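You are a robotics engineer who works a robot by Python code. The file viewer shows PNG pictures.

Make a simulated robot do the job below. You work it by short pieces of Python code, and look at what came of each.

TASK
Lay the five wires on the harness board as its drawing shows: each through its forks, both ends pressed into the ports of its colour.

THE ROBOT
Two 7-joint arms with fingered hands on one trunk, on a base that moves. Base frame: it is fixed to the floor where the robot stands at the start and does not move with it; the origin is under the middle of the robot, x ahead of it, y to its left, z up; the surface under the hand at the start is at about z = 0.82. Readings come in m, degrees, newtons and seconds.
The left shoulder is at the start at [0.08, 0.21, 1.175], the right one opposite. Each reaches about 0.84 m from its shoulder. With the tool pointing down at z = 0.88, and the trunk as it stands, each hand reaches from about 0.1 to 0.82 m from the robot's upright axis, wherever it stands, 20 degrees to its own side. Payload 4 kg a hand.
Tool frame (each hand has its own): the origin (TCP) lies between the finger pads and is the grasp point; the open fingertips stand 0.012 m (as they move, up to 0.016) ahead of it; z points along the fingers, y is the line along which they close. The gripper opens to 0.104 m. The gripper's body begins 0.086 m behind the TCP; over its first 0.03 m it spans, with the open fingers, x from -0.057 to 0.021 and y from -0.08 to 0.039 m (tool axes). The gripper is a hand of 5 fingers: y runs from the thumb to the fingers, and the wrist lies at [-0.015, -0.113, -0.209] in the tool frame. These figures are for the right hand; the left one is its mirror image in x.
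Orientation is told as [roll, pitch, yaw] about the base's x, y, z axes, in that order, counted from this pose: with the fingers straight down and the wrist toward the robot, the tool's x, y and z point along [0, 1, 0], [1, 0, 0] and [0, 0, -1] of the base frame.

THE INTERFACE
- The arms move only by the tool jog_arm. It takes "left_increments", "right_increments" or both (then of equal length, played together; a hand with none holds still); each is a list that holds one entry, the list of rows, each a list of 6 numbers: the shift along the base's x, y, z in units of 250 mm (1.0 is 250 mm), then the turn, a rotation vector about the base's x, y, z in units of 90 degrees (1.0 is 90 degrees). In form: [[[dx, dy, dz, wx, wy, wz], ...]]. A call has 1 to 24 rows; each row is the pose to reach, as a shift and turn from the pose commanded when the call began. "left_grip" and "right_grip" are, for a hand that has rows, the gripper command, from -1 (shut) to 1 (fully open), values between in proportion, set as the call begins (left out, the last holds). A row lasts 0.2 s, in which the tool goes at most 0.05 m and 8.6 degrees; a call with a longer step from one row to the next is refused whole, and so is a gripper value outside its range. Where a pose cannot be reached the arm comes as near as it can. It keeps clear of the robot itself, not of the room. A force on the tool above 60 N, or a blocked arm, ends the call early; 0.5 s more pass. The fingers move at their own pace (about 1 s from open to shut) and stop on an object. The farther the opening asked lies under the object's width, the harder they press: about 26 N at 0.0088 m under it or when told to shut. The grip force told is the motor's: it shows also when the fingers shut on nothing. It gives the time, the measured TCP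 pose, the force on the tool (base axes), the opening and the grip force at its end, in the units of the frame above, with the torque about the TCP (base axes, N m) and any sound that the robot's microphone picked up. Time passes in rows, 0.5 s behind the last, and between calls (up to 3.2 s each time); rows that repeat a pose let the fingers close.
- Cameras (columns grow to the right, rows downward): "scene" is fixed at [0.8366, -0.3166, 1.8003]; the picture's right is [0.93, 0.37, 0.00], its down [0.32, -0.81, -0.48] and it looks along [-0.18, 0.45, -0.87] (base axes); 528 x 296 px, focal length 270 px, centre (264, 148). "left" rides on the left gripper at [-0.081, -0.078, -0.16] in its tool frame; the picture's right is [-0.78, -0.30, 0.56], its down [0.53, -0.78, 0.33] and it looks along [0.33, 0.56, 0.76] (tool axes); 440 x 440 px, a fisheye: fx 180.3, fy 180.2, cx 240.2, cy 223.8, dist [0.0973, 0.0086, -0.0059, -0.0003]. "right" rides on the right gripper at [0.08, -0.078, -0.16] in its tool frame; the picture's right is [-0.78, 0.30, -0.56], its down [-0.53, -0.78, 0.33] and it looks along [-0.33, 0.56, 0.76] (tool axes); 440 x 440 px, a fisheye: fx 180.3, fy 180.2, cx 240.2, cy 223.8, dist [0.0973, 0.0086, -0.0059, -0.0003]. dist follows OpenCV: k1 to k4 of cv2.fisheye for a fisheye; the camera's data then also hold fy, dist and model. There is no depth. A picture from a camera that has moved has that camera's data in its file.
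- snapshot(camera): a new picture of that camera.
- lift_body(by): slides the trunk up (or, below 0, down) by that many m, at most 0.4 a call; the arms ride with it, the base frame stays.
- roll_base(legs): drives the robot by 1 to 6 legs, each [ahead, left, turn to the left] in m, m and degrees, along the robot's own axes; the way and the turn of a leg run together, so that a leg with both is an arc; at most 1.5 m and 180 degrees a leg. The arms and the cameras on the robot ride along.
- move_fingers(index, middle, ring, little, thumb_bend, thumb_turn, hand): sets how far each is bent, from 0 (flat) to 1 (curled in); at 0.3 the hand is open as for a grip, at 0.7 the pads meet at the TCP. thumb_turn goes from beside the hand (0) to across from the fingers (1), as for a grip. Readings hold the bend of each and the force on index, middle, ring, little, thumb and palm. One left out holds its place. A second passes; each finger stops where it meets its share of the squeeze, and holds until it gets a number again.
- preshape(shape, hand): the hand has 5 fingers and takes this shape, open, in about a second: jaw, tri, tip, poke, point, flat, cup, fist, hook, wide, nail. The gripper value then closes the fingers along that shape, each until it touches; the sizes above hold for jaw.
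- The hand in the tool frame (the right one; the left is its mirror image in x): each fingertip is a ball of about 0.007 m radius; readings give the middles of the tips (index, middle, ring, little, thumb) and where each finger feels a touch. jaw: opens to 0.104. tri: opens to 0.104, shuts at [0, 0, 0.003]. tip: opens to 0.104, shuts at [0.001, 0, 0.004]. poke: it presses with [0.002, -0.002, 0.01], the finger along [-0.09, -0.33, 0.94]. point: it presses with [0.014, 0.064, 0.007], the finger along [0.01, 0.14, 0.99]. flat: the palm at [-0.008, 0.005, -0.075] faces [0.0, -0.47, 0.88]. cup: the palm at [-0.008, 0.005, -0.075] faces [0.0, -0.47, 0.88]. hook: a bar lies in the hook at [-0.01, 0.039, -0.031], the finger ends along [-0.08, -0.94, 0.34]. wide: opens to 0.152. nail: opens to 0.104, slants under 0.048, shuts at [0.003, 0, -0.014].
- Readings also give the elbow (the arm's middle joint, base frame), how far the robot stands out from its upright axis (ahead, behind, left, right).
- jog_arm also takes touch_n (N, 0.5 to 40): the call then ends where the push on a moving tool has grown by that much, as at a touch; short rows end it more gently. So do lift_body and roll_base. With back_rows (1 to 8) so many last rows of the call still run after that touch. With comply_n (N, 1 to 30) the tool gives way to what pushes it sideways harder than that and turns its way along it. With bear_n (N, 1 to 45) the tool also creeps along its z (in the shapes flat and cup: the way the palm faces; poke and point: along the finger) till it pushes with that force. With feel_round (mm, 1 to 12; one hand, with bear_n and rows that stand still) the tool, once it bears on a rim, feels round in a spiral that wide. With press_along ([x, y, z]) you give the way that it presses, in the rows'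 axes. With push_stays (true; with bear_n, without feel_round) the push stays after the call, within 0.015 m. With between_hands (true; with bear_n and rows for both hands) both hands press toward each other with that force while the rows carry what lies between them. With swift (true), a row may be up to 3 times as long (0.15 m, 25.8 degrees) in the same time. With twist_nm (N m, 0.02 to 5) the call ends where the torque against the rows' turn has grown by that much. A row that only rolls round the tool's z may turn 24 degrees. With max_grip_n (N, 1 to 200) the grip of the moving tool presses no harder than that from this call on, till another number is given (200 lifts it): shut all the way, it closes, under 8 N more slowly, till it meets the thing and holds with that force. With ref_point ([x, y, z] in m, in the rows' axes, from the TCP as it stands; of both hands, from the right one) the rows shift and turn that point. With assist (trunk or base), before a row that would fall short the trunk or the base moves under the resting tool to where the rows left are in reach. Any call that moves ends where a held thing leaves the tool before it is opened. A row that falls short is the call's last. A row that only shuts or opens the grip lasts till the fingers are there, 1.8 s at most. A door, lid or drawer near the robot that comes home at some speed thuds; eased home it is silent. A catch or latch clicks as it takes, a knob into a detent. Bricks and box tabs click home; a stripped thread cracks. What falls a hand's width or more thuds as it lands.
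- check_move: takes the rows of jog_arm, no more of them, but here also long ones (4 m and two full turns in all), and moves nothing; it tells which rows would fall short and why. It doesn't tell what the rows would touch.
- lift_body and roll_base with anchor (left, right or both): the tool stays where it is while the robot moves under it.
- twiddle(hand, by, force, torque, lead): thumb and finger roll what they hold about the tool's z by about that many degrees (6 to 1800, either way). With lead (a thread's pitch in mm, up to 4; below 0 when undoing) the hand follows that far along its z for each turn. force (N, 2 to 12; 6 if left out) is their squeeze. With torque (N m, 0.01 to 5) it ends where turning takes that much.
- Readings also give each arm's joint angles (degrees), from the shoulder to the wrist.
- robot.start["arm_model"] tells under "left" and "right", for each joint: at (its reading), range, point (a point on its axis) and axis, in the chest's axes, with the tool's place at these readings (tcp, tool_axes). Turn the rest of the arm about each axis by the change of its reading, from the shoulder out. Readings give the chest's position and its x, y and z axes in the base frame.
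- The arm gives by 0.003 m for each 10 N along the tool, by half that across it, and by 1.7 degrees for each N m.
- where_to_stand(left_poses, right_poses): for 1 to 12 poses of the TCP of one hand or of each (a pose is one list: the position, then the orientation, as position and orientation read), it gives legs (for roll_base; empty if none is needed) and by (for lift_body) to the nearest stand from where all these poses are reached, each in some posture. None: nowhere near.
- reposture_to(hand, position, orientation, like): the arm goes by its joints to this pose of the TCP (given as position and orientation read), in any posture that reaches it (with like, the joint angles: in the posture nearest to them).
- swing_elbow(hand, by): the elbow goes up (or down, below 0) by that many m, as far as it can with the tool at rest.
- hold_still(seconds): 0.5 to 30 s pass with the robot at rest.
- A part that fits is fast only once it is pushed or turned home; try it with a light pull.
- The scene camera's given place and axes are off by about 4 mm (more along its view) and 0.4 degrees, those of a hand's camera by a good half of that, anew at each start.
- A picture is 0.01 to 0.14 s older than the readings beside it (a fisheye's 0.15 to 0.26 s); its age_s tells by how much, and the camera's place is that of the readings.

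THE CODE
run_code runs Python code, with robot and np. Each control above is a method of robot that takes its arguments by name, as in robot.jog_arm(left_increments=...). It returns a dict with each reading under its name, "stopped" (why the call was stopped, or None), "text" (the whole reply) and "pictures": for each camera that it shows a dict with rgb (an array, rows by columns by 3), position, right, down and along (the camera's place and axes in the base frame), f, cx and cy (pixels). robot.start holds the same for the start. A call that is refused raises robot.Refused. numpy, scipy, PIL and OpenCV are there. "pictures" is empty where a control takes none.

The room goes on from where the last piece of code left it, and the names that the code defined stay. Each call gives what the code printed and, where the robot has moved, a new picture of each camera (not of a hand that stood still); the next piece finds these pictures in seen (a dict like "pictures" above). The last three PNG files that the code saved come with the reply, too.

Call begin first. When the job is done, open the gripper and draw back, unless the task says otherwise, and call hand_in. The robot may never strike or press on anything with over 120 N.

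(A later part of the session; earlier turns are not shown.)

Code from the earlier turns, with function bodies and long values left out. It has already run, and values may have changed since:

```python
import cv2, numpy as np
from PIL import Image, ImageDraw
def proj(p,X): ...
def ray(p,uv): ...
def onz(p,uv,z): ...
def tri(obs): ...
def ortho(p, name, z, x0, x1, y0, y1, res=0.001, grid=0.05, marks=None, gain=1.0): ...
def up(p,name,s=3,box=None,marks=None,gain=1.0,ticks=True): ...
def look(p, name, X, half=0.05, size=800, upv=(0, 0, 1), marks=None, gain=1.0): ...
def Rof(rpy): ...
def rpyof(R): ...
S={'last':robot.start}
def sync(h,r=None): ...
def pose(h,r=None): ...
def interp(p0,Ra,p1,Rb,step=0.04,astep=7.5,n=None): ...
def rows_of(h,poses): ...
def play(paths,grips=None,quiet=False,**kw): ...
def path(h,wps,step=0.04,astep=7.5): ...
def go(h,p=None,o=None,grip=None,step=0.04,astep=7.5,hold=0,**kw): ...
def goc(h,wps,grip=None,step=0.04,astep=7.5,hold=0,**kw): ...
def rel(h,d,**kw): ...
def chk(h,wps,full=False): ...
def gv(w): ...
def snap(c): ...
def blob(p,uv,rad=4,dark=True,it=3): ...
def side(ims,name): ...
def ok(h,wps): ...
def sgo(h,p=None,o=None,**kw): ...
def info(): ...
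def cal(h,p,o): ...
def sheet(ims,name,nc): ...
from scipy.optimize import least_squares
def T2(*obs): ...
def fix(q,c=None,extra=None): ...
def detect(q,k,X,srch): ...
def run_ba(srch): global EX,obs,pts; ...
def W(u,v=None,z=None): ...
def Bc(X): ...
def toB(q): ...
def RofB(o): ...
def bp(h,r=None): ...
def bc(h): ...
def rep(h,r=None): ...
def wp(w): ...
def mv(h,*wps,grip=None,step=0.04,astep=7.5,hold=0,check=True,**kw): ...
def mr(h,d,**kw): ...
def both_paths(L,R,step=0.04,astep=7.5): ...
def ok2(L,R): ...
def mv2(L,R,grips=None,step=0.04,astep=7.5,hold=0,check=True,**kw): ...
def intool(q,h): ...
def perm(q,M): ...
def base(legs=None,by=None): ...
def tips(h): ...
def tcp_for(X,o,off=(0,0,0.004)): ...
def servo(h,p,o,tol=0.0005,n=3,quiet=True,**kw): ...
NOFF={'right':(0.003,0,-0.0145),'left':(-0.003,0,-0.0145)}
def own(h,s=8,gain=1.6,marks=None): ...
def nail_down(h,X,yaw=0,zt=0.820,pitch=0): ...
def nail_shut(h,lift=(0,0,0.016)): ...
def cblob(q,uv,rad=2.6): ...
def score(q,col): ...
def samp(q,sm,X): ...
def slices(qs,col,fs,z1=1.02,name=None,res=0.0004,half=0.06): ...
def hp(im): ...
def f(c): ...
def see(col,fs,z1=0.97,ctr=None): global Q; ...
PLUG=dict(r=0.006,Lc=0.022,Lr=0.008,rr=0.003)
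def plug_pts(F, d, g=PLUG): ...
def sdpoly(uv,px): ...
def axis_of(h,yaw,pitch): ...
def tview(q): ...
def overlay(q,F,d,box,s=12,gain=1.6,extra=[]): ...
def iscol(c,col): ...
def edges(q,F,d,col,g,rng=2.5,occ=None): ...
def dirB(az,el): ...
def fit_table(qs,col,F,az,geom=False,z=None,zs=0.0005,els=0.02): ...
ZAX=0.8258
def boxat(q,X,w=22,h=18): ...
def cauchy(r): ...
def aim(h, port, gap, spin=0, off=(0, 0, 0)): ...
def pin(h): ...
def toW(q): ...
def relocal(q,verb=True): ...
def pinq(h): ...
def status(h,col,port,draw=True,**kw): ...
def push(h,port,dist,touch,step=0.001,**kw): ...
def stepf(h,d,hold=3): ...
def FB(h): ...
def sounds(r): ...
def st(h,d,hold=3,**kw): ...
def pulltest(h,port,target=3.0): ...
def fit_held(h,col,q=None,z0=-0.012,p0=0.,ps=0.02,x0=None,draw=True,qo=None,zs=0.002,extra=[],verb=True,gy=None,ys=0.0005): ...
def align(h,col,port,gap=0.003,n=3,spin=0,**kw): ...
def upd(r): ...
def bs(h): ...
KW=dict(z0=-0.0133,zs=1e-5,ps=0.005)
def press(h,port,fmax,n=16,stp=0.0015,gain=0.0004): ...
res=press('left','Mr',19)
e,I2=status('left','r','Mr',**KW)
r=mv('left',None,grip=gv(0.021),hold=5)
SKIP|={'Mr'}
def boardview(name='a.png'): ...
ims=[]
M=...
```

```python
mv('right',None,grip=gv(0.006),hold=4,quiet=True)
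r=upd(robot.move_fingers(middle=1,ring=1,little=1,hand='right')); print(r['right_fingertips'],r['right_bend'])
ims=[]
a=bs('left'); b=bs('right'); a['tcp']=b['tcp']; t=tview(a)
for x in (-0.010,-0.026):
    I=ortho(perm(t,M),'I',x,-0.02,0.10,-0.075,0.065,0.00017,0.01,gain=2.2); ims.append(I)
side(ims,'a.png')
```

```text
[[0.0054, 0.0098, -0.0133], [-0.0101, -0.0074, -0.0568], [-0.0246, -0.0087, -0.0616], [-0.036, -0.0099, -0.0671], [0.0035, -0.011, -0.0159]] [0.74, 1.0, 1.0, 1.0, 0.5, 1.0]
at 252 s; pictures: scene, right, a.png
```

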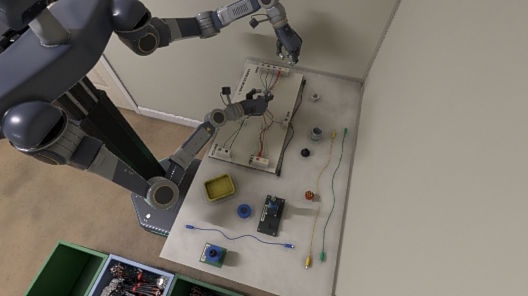

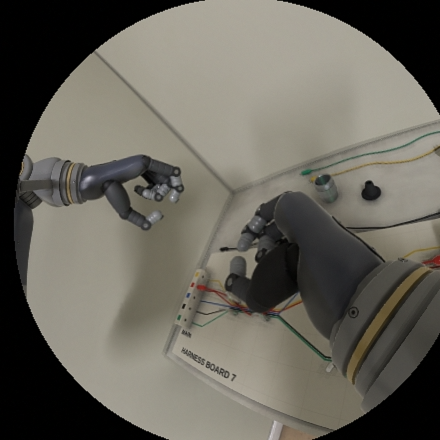

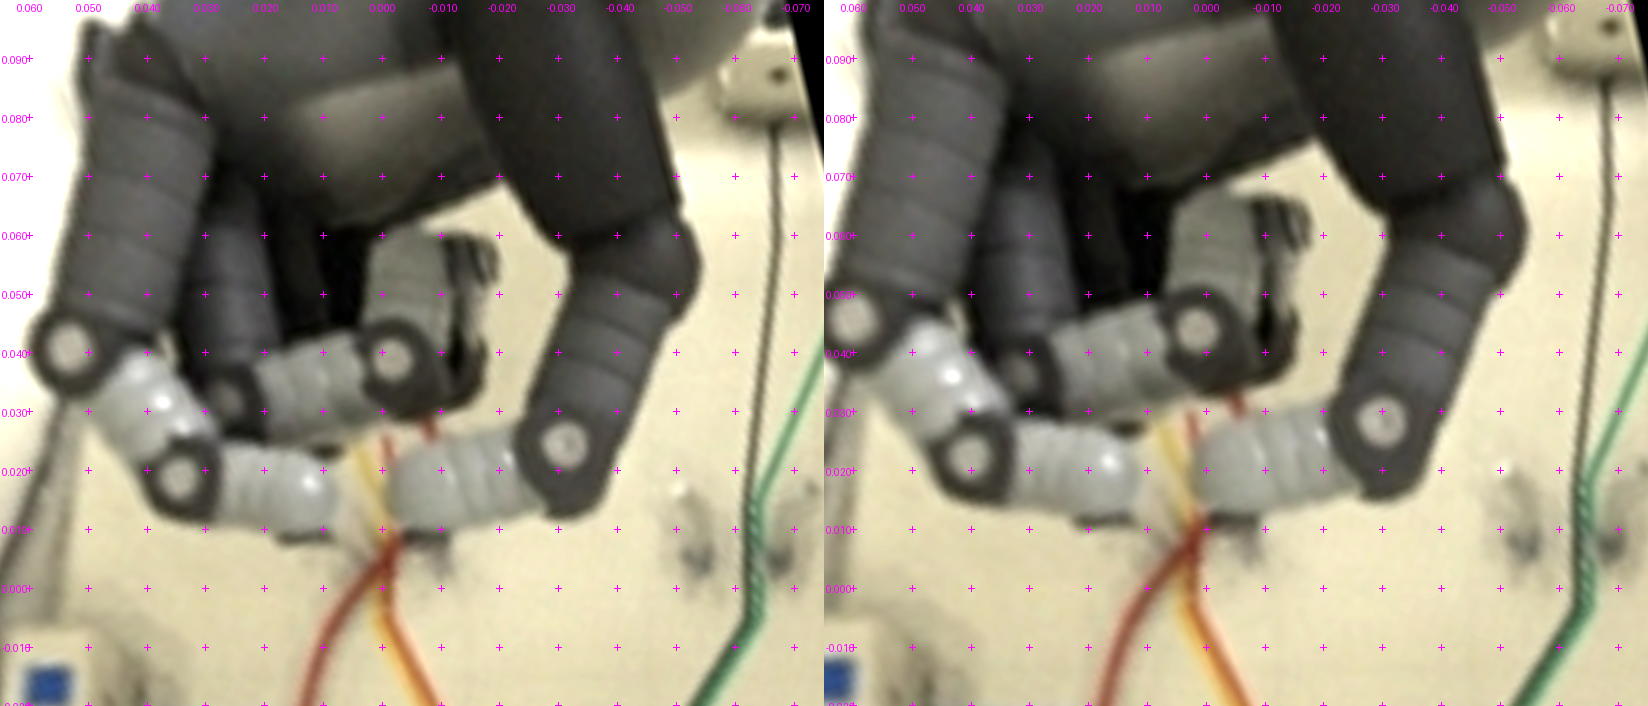

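```python
upd(robot.preshape(shape='nail',hand='right'))
mv2([([0.66,0.44,1.06],[0,0,0])],[([0.60,0.10,1.06],[20,0,0])],grips={'right':gv(0.022)},quiet=True)
mv2([[0.66,0.40,1.08]],[([0.62,-0.25,1.10],[0,0,0])],quiet=True)
base([[0.09,0,0]],-0.05)
mv('right',([0.75,-0.28,1.07],[0,0,0]),([0.90,-0.27,1.02],[-12,0,0]),([0.905,-0.255,0.90],[-12,0,0]),hold=2); info()
b=bs('right'); up(b,'a.png',3)
Fy,dy,E=fit_table([b],'y',[0.914,-0.262],-90); overlay(b,Fy,dy,boxat(b,Fy-dy*0.01)).save('b.png')
```

```text
roll None [0.2033, 0.0292, 4.8]
lift None [0.2035, 0.0277, 1.164]
R t 264.7 p [ 0.9068 -0.2533  0.8984] o [-12.    0.   -0.1] F [ 0.   0.4 -0.4] open 0.023 g 0.2 ff [0.0, 0.0, 0.0] stop None 
   left_elbow [0.3554, 0.5121, 1.06]
   right_elbow [0.5588, -0.3209, 1.1394]
   left_joint angles [62.7, 72.3, -51.4, 86.9, 59.7, -88.6, 8.3]
   right_joint angles [30.5, 84.8, -93.6, 55.7, 58.6, -56.4, 31.5]
   stands out [0.766, 0.27, 0.535, 0.439]
   robot x, y, heading [0.2031, 0.0292, 4.8]
   chest position [0.2041, 0.029, 1.1643]
   trunk travel left (down, up) [-0.54, 0.3]
Traceback (most recent call last):
  File "code59", line 8, in <module>
    Fy,dy,E=fit_table([b],'y',[0.914,-0.262],-90); overlay(b,Fy,dy,boxat(b,Fy-dy*0.01)).save('b.png')
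            ~~~~~~~~~^^^^^^^^^^^^^^^^^^^^^^^^^^^^
  File "code40", line 40, in fit_table
    s=least_squares(f,x,loss='cauchy',x_scale=np.r_[[1e-3]*3,.05,.05,[1e-3]*(len(x)-5)]); x=s.x
  File "code40", line 39, in f
    def f(x): return np.r_[np.concatenate([sdpoly(proj(q,plug_pts(x[:3],dirB(*x[3:5]),G(x))),e)/0.25 for q,e in zip(qs,E) if len(e)]),(x[2]-z)/zs*3,x[4]/els*3]
                           ~~~~~~~~~~~~~~^^^^^^^^^^^^^^^^^^^^^^^^^^^^^^^^^^^^^^^^^^^^^^^^^^^^^^^^^^^^^^^^^^^^^^^^^^^^^^^^^^^^^^^^^^^^
ValueError: need at least one array to concatenate
at 265 s; pictures: scene, right, left, a.png
```

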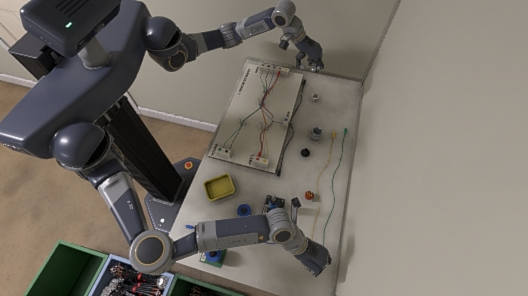

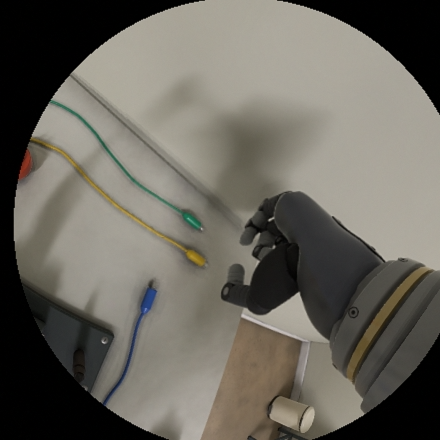

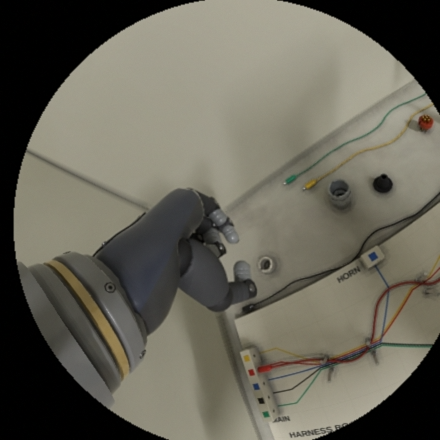

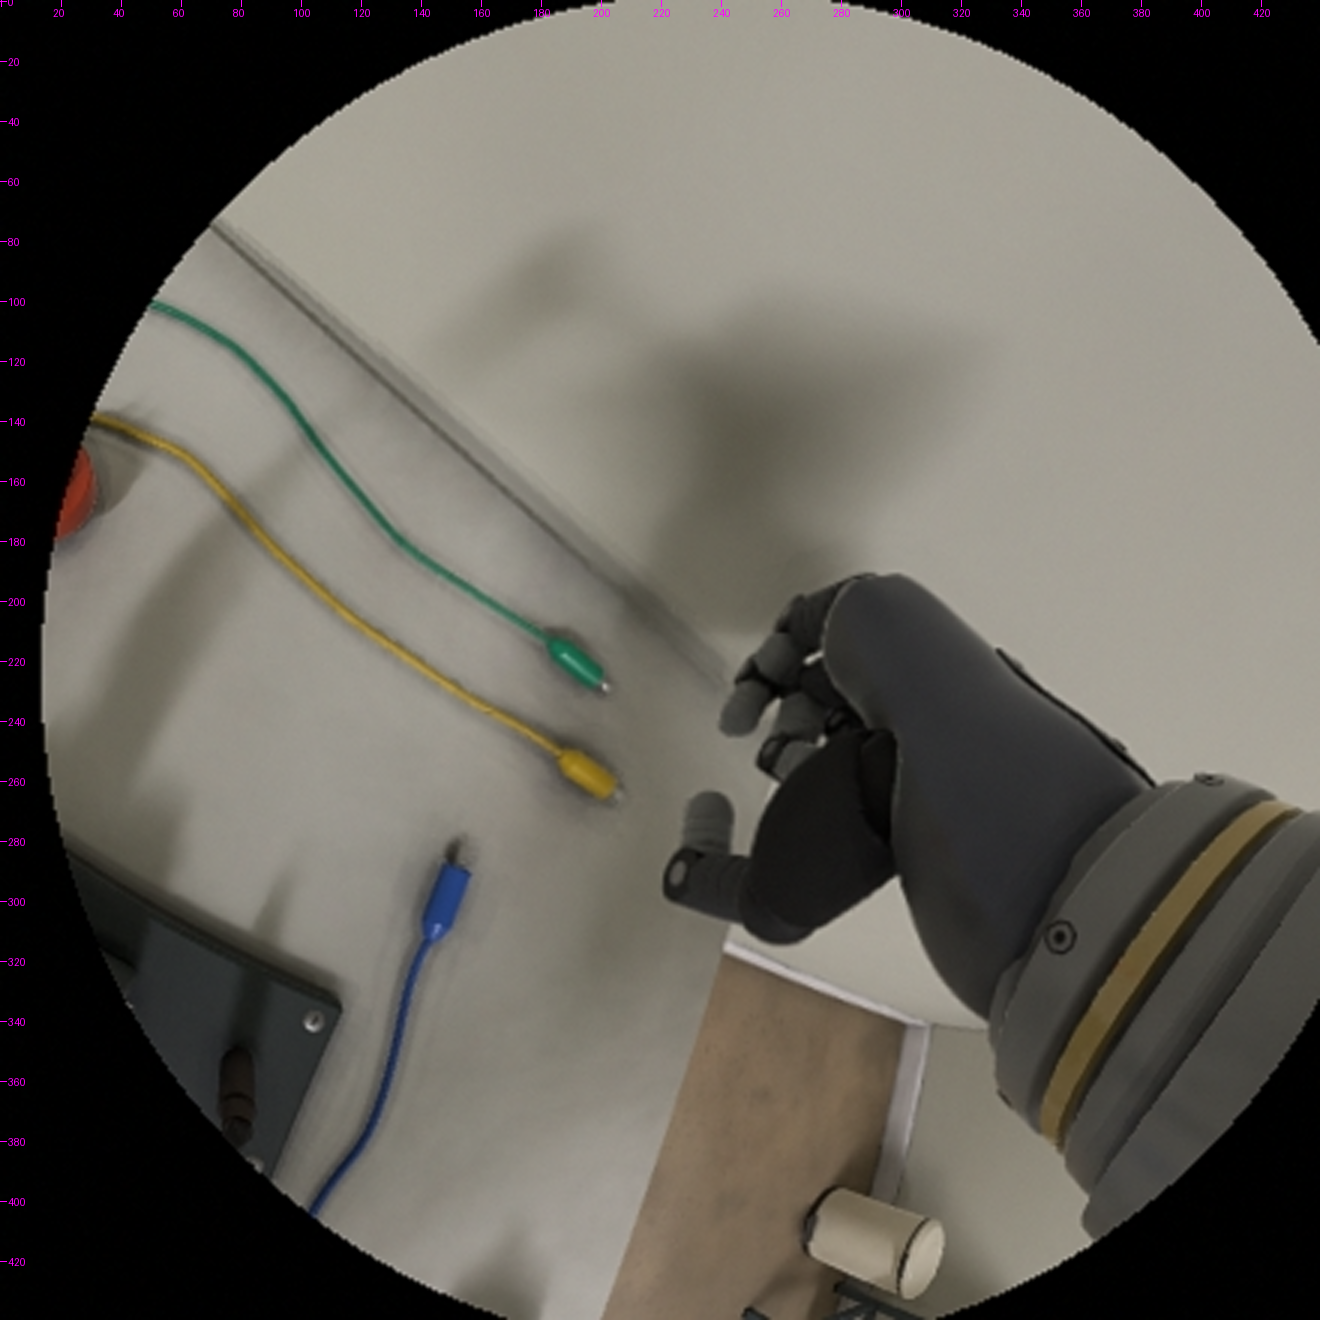

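```python
ortho(b,'a.png',0.826,0.82,1.02,-0.32,-0.16,0.00025,0.01,gain=1.3)
print(b['rgb'][257,196],b['rgb'][255,190],proj(b,[0.914,-0.25,0.826]),iscol(b['rgb'][257,196].astype(float),'y'))
```

```text
[145 116  26] [159 130  38] [199.0513 254.601 ] True
at 265 s; pictures: a.png
```

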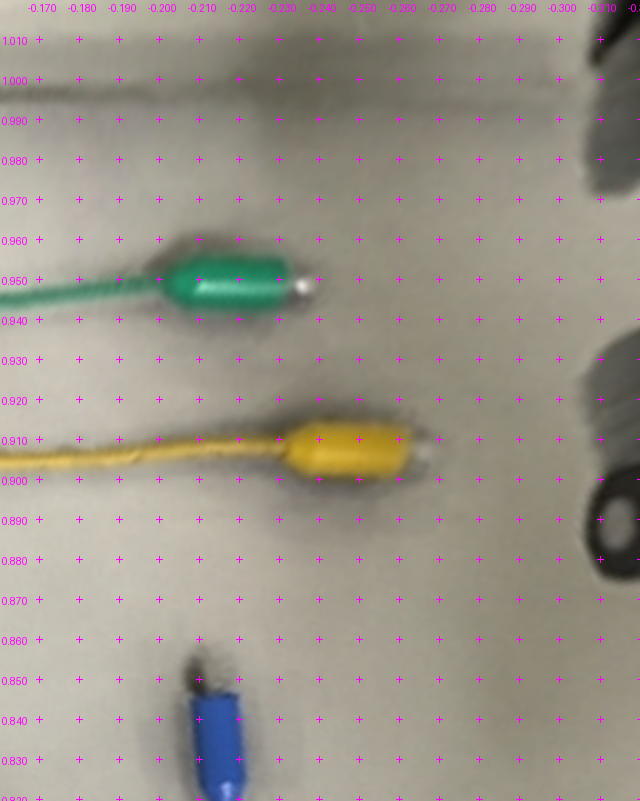

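```python
def fit_table(qs,col,F,az,z=None,zs=0.0002,els=0.01):
    z=z or ZAX; x=np.r_[F[0],F[1],z,np.radians(az),0.,0]
    for rng in (6,4,3,2,1.5):
        E=[edges(q,x[:3],dirB(*x[3:5]),col,PLUG,rng) for q in qs]
        def f(x): return np.r_[cauchy(np.concatenate([(sdpoly(proj(q,plug_pts(x[:3],dirB(*x[3:5]))),e)+x[5])/(0.2*rng) for q,e in zip(qs,E) if len(e)]))*0.5,(x[2]-z)/zs,x[4]/els,x[5]/0.2]
        s=least_squares(f,x,x_scale=np.r_[[1e-3]*3,.05,.05,.5]); x=s.x
    print('  n',[len(e) for e in E],'inl',(np.abs(s.fun)<0.5).sum(),'F',x[:3],'az,el',np.round(np.degrees(x[3:5]),1))
    return x[:3],dirB(*x[3:5]),E
mv('right',([0.905,-0.33,0.875],[-5,0,0]),hold=2); b2=bs('right')
mv('right',([0.905,-0.25,0.85],[-12,0,0]),hold=2); b3=bs('right')
for q in (b,b2,b3): fit_table([q],'y',[0.9075,-0.261],-90)
Fy,dy,E=fit_table([b,b2,b3],'y',[0.9075,-0.261],-90,zs=0.01)
Fg,dg,E=fit_table([b,b2,b3],'g',[0.949,-0.231],-90,zs=0.01)
Fbl,dbl,E=fit_table([b,b2,b3],'b',[0.845,-0.214],0,zs=0.01)
side([overlay(q,Fy,dy,boxat(q,Fy-dy*0.01)) for q in (b,b2,b3)],'a.png')
```

```text
R t 265.7 p [ 0.9065 -0.3301  0.8752] o [-5.2 -0.2  0.1] F [-0.6  0.8  0.5] open 0.023 g 0.1 ff [0.1, 0.1, 0.0] stop None 
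R t 266.9 p [ 0.9067 -0.2493  0.8496] o [-11.8  -0.1   0.1] F [-0.2 -0.3  0.4] open 0.023 g 0.1 ff [0.0, 0.0, 0.1] stop None 
  n [77] inl 75 F [ 0.9073 -0.2592  0.8258] az,el [-92.   0.]
  n [94] inl 89 F [ 0.9071 -0.2599  0.8258] az,el [-92.4  -0. ]
  n [86] inl 85 F [ 0.9071 -0.2613  0.8258] az,el [-92.3   0. ]
  n [76, 95, 87] inl 218 F [ 0.9068 -0.2599  0.8265] az,el [-92.3   0. ]
  n [76, 89, 87] inl 207 F [ 0.9487 -0.2305  0.826 ] az,el [-91.7  -0. ]
  n [92, 114, 119] inl 212 F [ 0.8455 -0.2144  0.8276] az,el [ 5.4 -0.1]
at 267 s; pictures: scene, right, a.png
```

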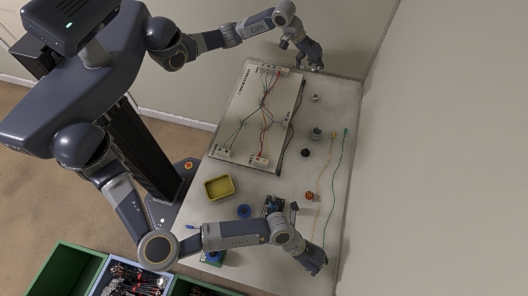

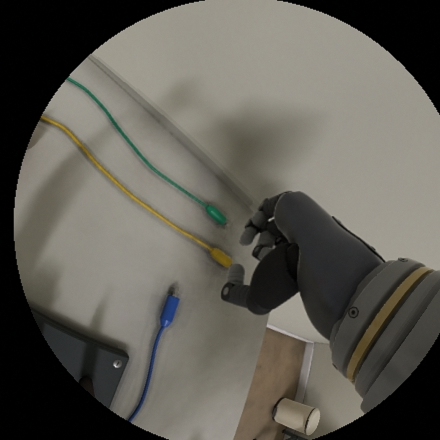

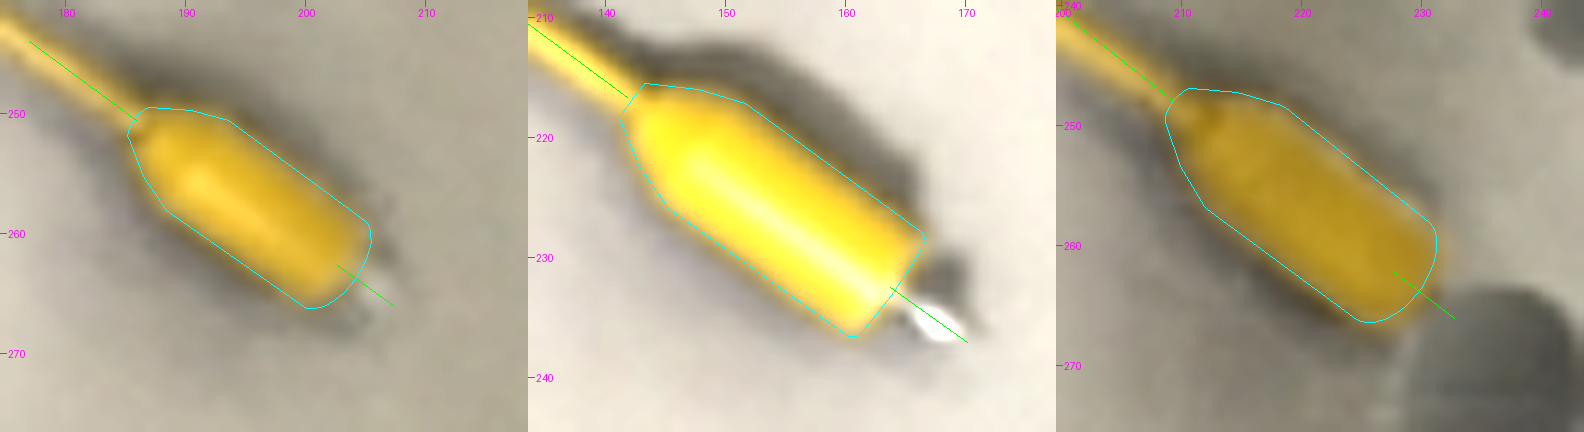

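```python
def nail_down(h,X,o,zt=0.820):
    X=np.array([X[0],X[1],zt+0.024])
    mv(h,(tcp_for(X,o,NOFF[h]),o),step=0.02,hold=2,quiet=True)
    t=tips(h); pq=bs(h)['tcp'][0]-bp(h)[0]
    e=X-(t[0]+t[1])/2-pq/2; e[2]=(zt+0.010)-min(t[0][2],t[1][2])-pq[2]/2; print('  err',e)
    mr(h,e,step=0.004,hold=1,quiet=True,touch_n=4)
    mv(h,None,hold=5,bear_n=3); print('  tips',tips(h))
G=Fy-dy*0.015
nail_down('right',G,[-12,0,-2]); I0=own('right')
nail_shut('right',(0,0.002,0.016)); I1=own('right')
I2=fit_held('right','y',z0=-0.012,zs=1e-5,p0=np.radians(12),ps=0.005)
side([I0,I1,I2],'a.png')
```

```text
err [-0.0007 -0.0008 -0.0124]
R t 270.4 p [ 0.9085 -0.2517  0.8133] o [-11.8  -0.1  -1.9] F [ 0.8 -0.2  2.3] open 0.0228 g 0.0 ff [3.4, 0.0, 0.0] stop None 
  tips (array([ 0.9269, -0.2471,  0.8266]), array([ 0.8901, -0.2454,  0.8269]))
R t 273.1 p [ 0.9085 -0.2519  0.8137] o [-11.8  -0.1  -1.9] F [0.7 0.2 4.1] open 0.0083 g 5.5 ff [6.4, 0.0, 3.6] stop None 
  tips (array([ 0.9187, -0.2464,  0.8265]), array([ 0.8972, -0.2454,  0.8283]))
R t 274.1 p [ 0.9082 -0.2484  0.8285] o [-11.8   0.   -1.9] F [-0.  -0.4 -0.5] open 0.0073 g 3.0 ff [2.7, 0.1, 2.5] stop None 
R t 275.0 p [ 0.9082 -0.248   0.8285] o [-11.8   0.   -1.9] F [-0.2  0.3 -0.2] open 0.0072 g 4.3 ff [4.1, 0.1, 3.9] stop None 
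  right inl 69 / 75 grip y,z [-0.0023 -0.012 ] fing y -0.0014 sep 0.0235 front 0.0137 yaw,pitch [ 1.1 12. ] tip [-0.0187 -0.0019 -0.0073]
at 275 s; pictures: scene, right, a.png
```

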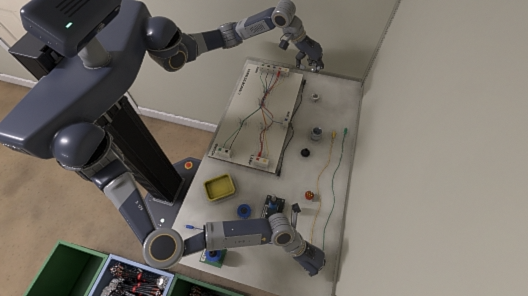

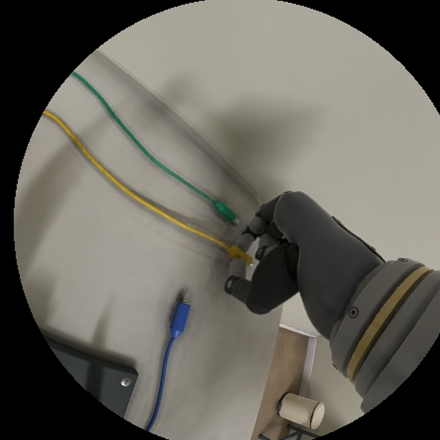

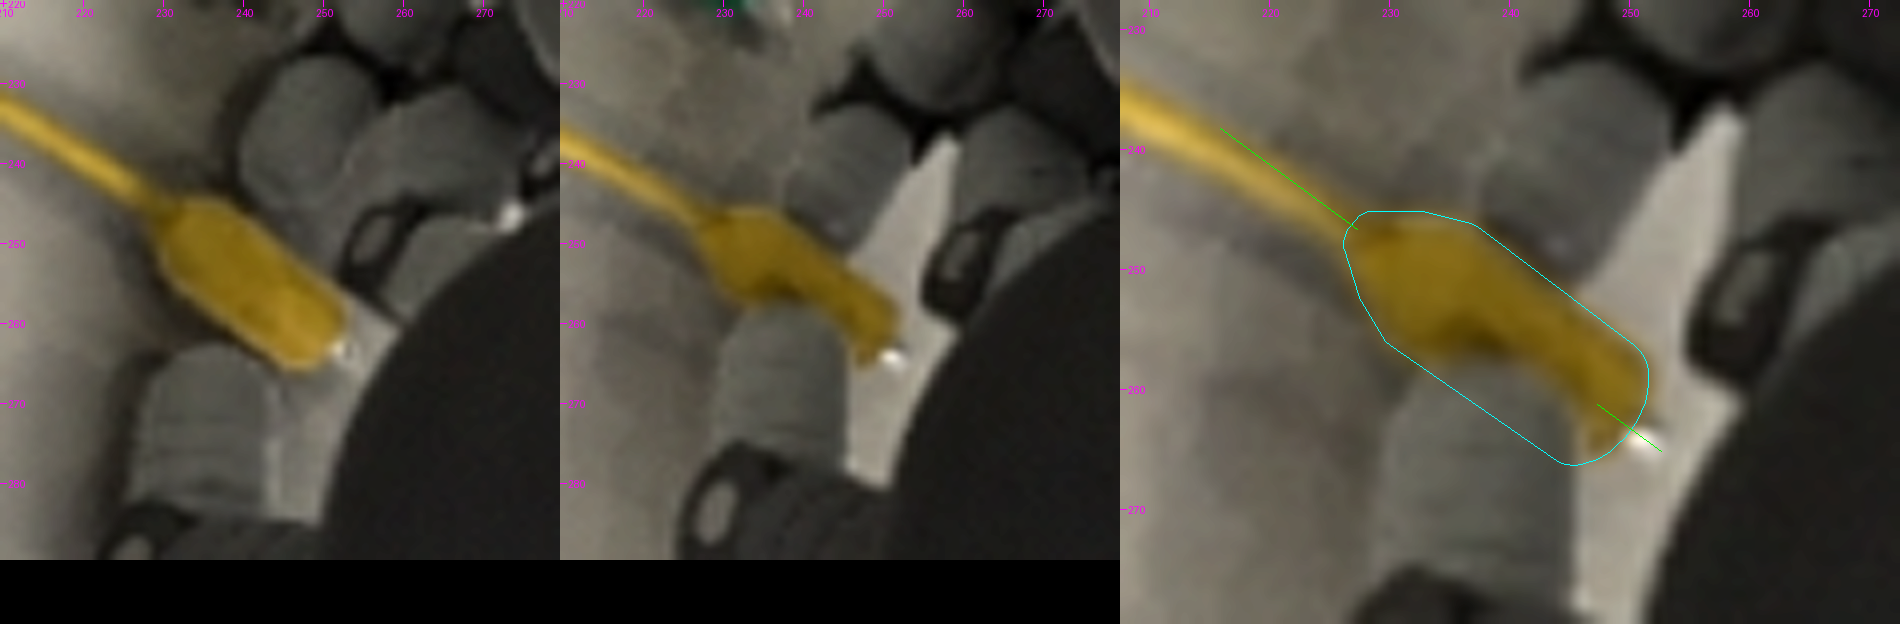

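```python
KY=dict(z0=-0.012,zs=1e-5,p0=np.radians(12),ps=0.005)
ims=[]
for g in (10,16):
    r=mv('right',None,grip=-1,hold=10,max_grip_n=g)
    ims.append(fit_held('right','y',**KY))
    if r['stopped']: break
side(ims,'a.png')
```

```text
R t 277.3 p [ 0.9082 -0.248   0.8285] o [-11.8   0.   -1.9] F [-0.4  0.3  0.9] open 0.0072 g 4.7 ff [4.2, 0.0, 4.0] stop None 
  right inl 70 / 75 grip y,z [-0.0024 -0.012 ] fing y -0.0014 sep 0.0235 front 0.0133 yaw,pitch [ 0.1 12. ] tip [-0.0183 -0.0023 -0.0074]
R t 279.6 p [ 0.9082 -0.248   0.8285] o [-11.8   0.   -1.9] F [-0.5  0.  -0.1] open 0.0068 g 7.8 ff [7.0, 0.1, 6.7] stop None 
  right inl 66 / 75 grip y,z [-0.0024 -0.012 ] fing y -0.0016 sep 0.0218 front 0.0135 yaw,pitch [ 0.5 12. ] tip [-0.0185 -0.0022 -0.0073]
at 280 s; pictures: scene, a.png
```

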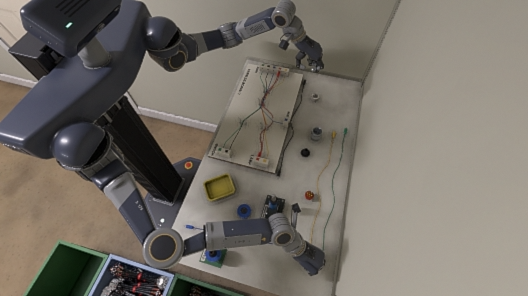

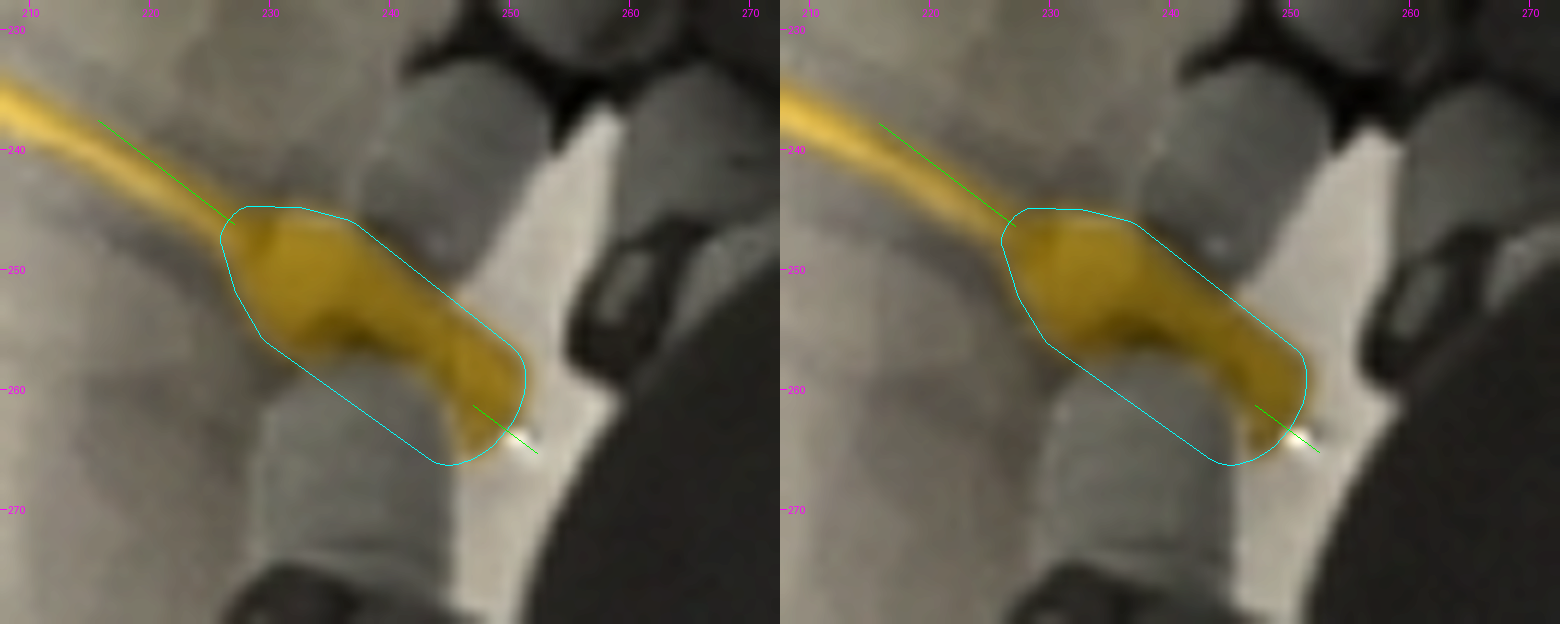

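```python
r=S['last']; print(r['right_bend'],r['right_finger forces'],r['right_fingertips'],r.get('right_touch'))
ims=[]
for g in (24,32):
    r=mv('right',None,grip=-1,hold=8,max_grip_n=g); print(r['right_bend'],r['right_finger forces'],r.get('right_touch'))
    ims.append(fit_held('right','y',**KY))
    if r['stopped'] or r['right_grasp_force']>15: break
side(ims,'a.png')
```

```text
[0.75, 1.0, 1.0, 1.0, 0.5, 1.0] [7.0, 0.1, 0.0, 0.0, 6.7, 0.0] [[0.003, 0.0093, -0.0139], [-0.0079, -0.0031, -0.0583], [-0.0247, -0.0042, -0.0653], [-0.037, -0.0053, -0.07], [0.0019, -0.0125, -0.0145]] [[0.0013, 0.004, -0.0115], None, None, None, [0.0033, -0.0074, -0.0129]]
R t 281.5 p [ 0.9082 -0.248   0.8285] o [-11.8   0.   -1.9] F [-0.1 -0.7  1. ] open 0.0065 g 10.9 ff [9.1, 0.0, 8.9] stop None 
[0.75, 1.0, 1.0, 1.0, 0.5, 1.0] [9.1, 0.0, 0.0, 0.0, 8.9, 0.1] [[0.0032, 0.0041, -0.0109], None, None, None, [0.0027, -0.0075, -0.0124]]
  right inl 63 / 73 grip y,z [-0.0024 -0.012 ] fing y -0.0015 sep 0.0214 front 0.0131 yaw,pitch [ 1.8 12. ] tip [-0.0181 -0.0017 -0.0074]
R t 283.4 p [ 0.9082 -0.248   0.8285] o [-11.8   0.   -1.9] F [-0.1 -0.3  0.3] open 0.0064 g 12.0 ff [10.2, 0.0, 9.4] stop None 
[0.75, 1.0, 1.0, 1.0, 0.5, 1.0] [10.2, 0.0, 0.0, 0.1, 9.4, 0.1] [[0.0024, 0.0038, -0.0109], None, None, None, [0.0042, -0.007, -0.0117]]
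  right inl 60 / 75 grip y,z [-0.0026 -0.012 ] fing y -0.0017 sep 0.0206 front 0.0124 yaw,pitch [-2.8 12. ] tip [-0.0174 -0.0037 -0.0076]
at 283 s; pictures: scene, a.png
```

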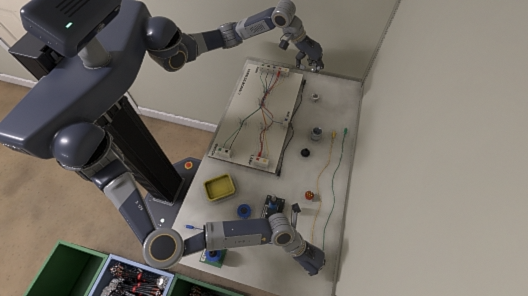

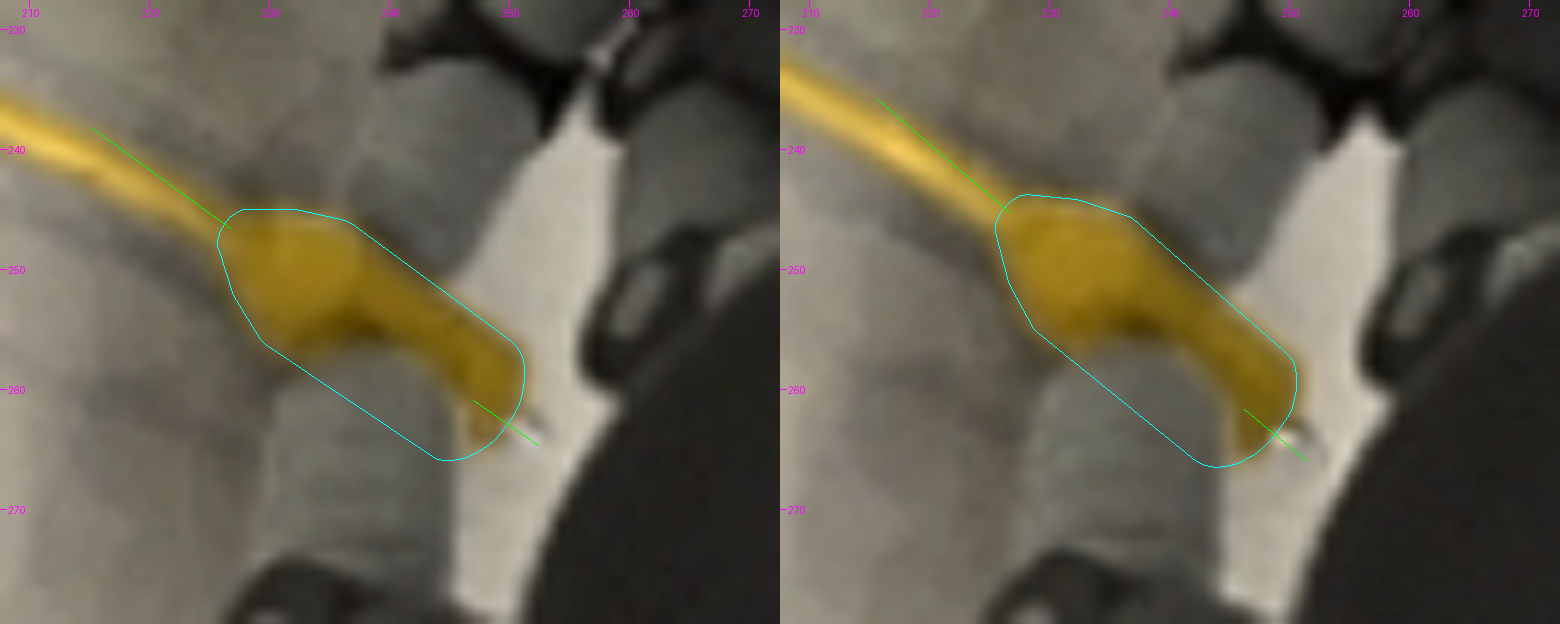

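```python
mr('right',[0,-0.002,-0.010],step=0.004,hold=1,touch_n=2)
mv('right',None,hold=3,bear_n=2)
mv('right',None,grip=gv(0.022),hold=5)
mr('right',[0,0,0.03],step=0.01,hold=2,quiet=True)
b=bs('right'); Fy,dy,E=fit_table([b],'y',[0.907,-0.260],-92); overlay(b,Fy,dy,boxat(b,Fy-dy*0.01)).save('b.png')
az=np.degrees(np.arctan2(dy[1],dy[0]))
nail_down('right',Fy-dy*0.015,[-12,-4,az+90])
r=mv('right',None,hold=4,bear_n=5); print(r.get('right_touch'),tips('right'))
```

```text
R t 284.4 p [ 0.9083 -0.2526  0.8184] o [-11.8   0.   -1.9] F [-0.3 -0.3  0.5] open 0.0064 g 11.9 ff [10.2, 0.1, 9.4] stop None 
R t 285.7 p [ 0.9069 -0.2534  0.8155] o [-11.8   0.   -1.9] F [0.3 0.1 1.6] open 0.0064 g 11.6 ff [10.8, 0.0, 9.5] stop None 
R t 287.8 p [ 0.9067 -0.2534  0.815 ] o [-11.8   0.   -1.9] F [ 0.4  0.1 -0.2] open 0.0224 g 0.0 ff [0.0, 0.1, 0.1] stop None 
  n [89] inl 86 F [ 0.9072 -0.2615  0.8258] az,el [-95.2   0. ]
  err [-0.0011  0.0001 -0.0127]
R t 292.3 p [ 0.9091 -0.2519  0.8158] o [-12.2  -4.   -5. ] F [-0.8  0.2  3.3] open 0.023 g 0.1 ff [0.1, 0.0, 3.3] stop None 
  tips (array([ 0.9274, -0.2475,  0.8299]), array([ 0.8889, -0.2446,  0.8288]))
R t 293.5 p [ 0.9093 -0.2523  0.8157] o [-12.1  -4.   -5. ] F [-1.5 -0.1  4.7] open 0.023 g 0.1 ff [0.1, 0.1, 5.4] stop None 
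[None, None, None, None, [0.0068, -0.023, -0.0085]] (array([ 0.9276, -0.2479,  0.8298]), array([ 0.8891, -0.245 ,  0.8287]))
at 294 s; pictures: scene, right, b.png
```

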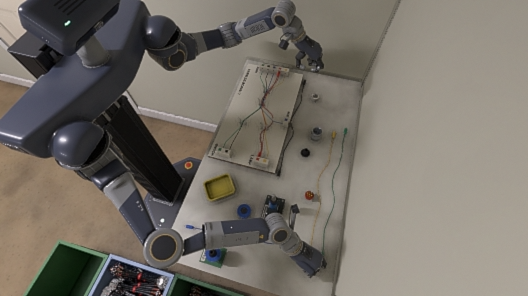

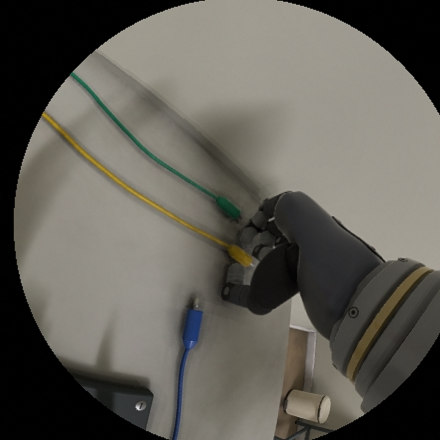

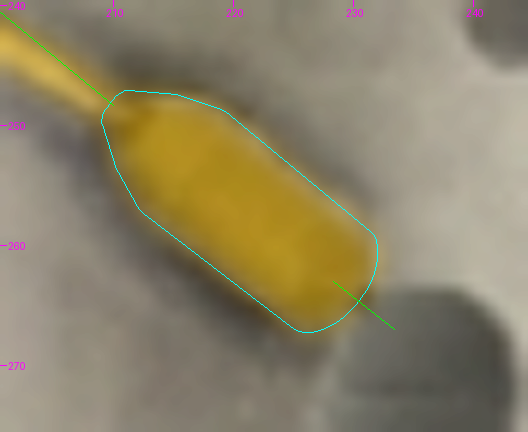

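```python
pc,Rc=bc('right'); X=pc+Rc@np.array(NOFF['right'])+[0,0,0.001]; o=[-12,-0.5,-5]
mv('right',(tcp_for(X,o,NOFF['right']),o),astep=2,hold=1,quiet=True)
r=mv('right',None,hold=4,bear_n=4); print(r.get('right_touch'),tips('right'))
r=mv('right',None,grip=-1,hold=8,bear_n=4,max_grip_n=6); print(r.get('right_touch'),tips('right'))
r=mv('right',None,grip=-1,hold=8,bear_n=4,max_grip_n=20); print(r.get('right_touch'),tips('right'))
I1=fit_held('right','y',**KY)
r=mr('right',[0,0.002,0.016],step=0.008,hold=6); print(r.get('right_touch'),r['right_fingertips'])
I2=fit_held('right','y',**KY); side([I1,I2],'a.png')
```

```text
R t 295.8 p [ 0.9096 -0.25    0.8133] o [-12.1  -0.6  -5.4] F [ 1.3 -0.   3.8] open 0.0234 g 0.1 ff [4.1, 0.1, 0.1] stop None 
[[0.0062, 0.0144, -0.0069], None, None, None, None] (array([ 0.9283, -0.2468,  0.827 ]), array([ 0.8898, -0.2418,  0.827 ]))
R t 298.4 p [ 0.9094 -0.2498  0.8132] o [-12.1  -0.6  -5.4] F [0.6 0.4 3.8] open 0.0077 g 6.4 ff [9.4, 0.0, 5.5] stop None 
[[0.0035, 0.0077, -0.0106], None, None, None, [0.003, -0.0072, -0.015]] (array([ 0.9192, -0.2439,  0.8266]), array([ 0.8968, -0.2423,  0.8269]))
R t 300.4 p [ 0.9095 -0.2495  0.8134] o [-12.   -0.7  -5.3] F [0.3 1.  4.7] open 0.0056 g 20.0 ff [23.1, 0.0, 18.3] stop None 
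[[0.0041, 0.0059, -0.0131], None, None, None, [0.0018, -0.0068, -0.0146]] (array([ 0.9176, -0.243 ,  0.8264]), array([ 0.8972, -0.2432,  0.8282]))
  right inl 44 / 52 grip y,z [-0.0023 -0.012 ] fing y -0.0025 sep 0.0203 front 0.0161 yaw,pitch [ 5.1 12. ] tip [-0.021  -0.0001 -0.0068]
R t 302.3 p [ 0.9088 -0.2507  0.8281] o [-12.1  -0.5  -5.3] F [0.2 0.4 0.3] open 0.0056 g 8.9 ff [9.3, 0.1, 9.2] stop None 
[[0.0032, 0.0042, -0.0141], None, None, None, [0.0038, -0.0063, -0.0133]] [[0.0043, 0.0076, -0.0141], [-0.0078, -0.0017, -0.0596], [-0.025, -0.0045, -0.0651], [-0.0371, -0.0061, -0.0699], [0.0027, -0.0132, -0.0154]]
  right inl 55 / 73 grip y,z [-0.0027 -0.012 ] fing y -0.0028 sep 0.0208 front 0.0151 yaw,pitch [ 3.4 11.9] tip [-0.02   -0.0013 -0.007 ]
at 302 s; pictures: scene, right, a.png
```

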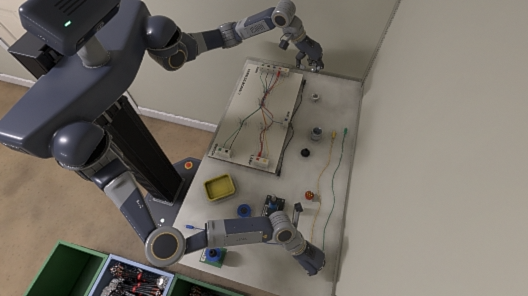

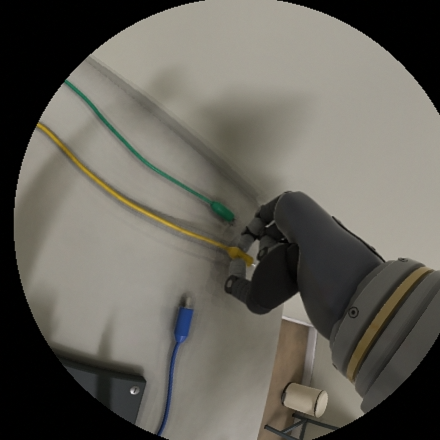

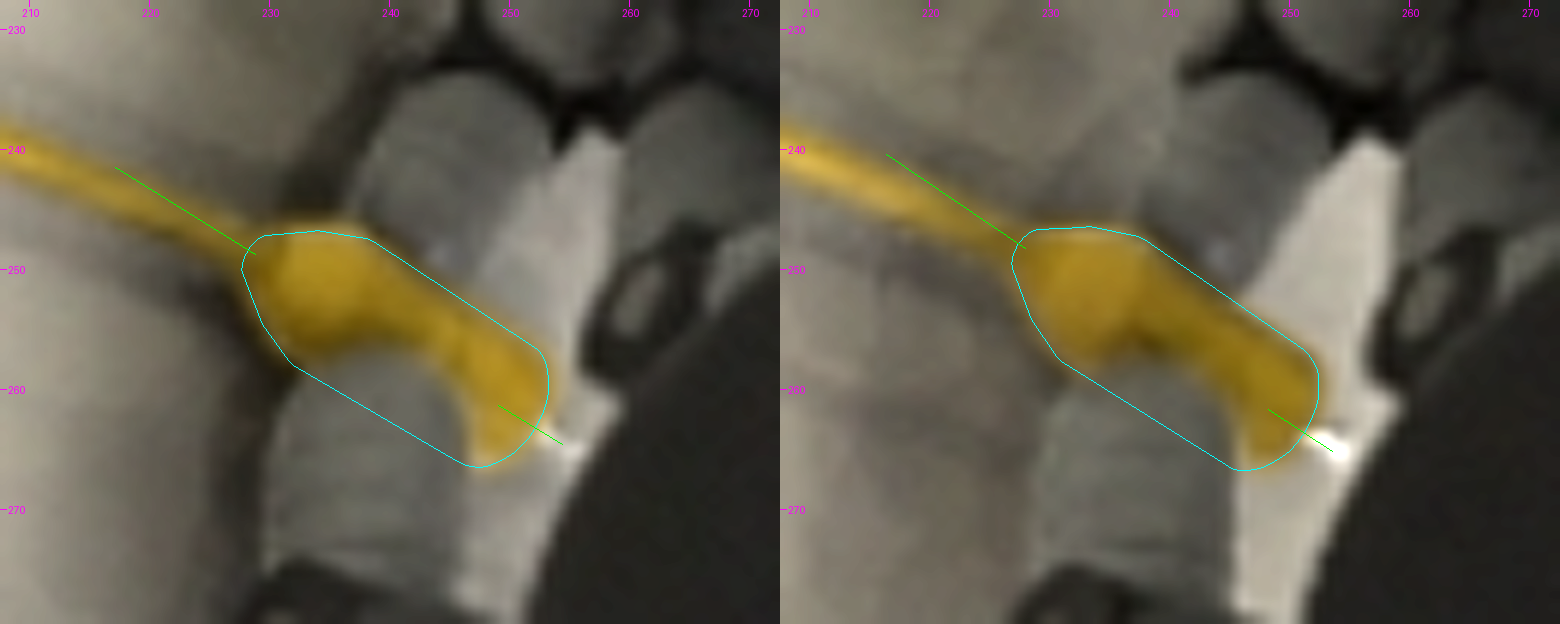

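```python
def tr(h):
    r=S['last']; print('    g',r[h+'_grasp_force'],'touch',[r.get(h+'_touch',[None]*5)[i] for i in (0,4)],'tips',r[h+'_fingertips'][0],r[h+'_fingertips'][4])
r=mv('right',None,grip=-1,hold=10,max_grip_n=200); tr('right')
r=upd(robot.hold_still(seconds=4)); tr('right')
r=mv('right',None,grip=gv(0.002),hold=8); tr('right')
r=mv('right',None,grip=-1,hold=8); tr('right')
fit_held('right','y',**KY).save('a.png')
```

```text
R t 304.6 p [ 0.9088 -0.2507  0.8281] o [-12.1  -0.5  -5.3] F [ 0.5  1.3 -0.6] open 0.0057 g 12.1 ff [10.7, 0.1, 10.6] stop None 
    g 12.1 touch [[0.0034, 0.0045, -0.0139], [0.0026, -0.0074, -0.0148]] tips [0.0043, 0.0076, -0.0141] [0.0024, -0.0126, -0.0151]
    g 12.0 touch [[0.0024, 0.0045, -0.0136], [0.0018, -0.0056, -0.015]] tips [0.0043, 0.0076, -0.0141] [0.0025, -0.0129, -0.0161]
R t 310.6 p [ 0.9088 -0.2506  0.8281] o [-12.1  -0.5  -5.3] F [ 0.3 -0.1 -0.1] open 0.0056 g 11.5 ff [10.9, 0.0, 10.7] stop None 
    g 11.5 touch [[0.0024, 0.0038, -0.0144], [0.002, -0.0063, -0.0151]] tips [0.0043, 0.0076, -0.0141] [0.0025, -0.0129, -0.0161]
R t 312.6 p [ 0.9088 -0.2507  0.8281] o [-12.1  -0.5  -5.3] F [-0.5 -0.8 -0.8] open 0.0056 g 12.0 ff [10.7, 0.1, 10.5] stop None 
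    g 12.0 touch [[0.0028, 0.0045, -0.0144], [0.0033, -0.007, -0.0153]] tips [0.0043, 0.0076, -0.0141] [0.0025, -0.0129, -0.0161]
  right inl 57 / 73 grip y,z [-0.0026 -0.012 ] fing y -0.0026 sep 0.0205 front 0.0149 yaw,pitch [ 3.8 11.9] tip [-0.0199 -0.0011 -0.007 ]
at 313 s; pictures: scene, a.png
```

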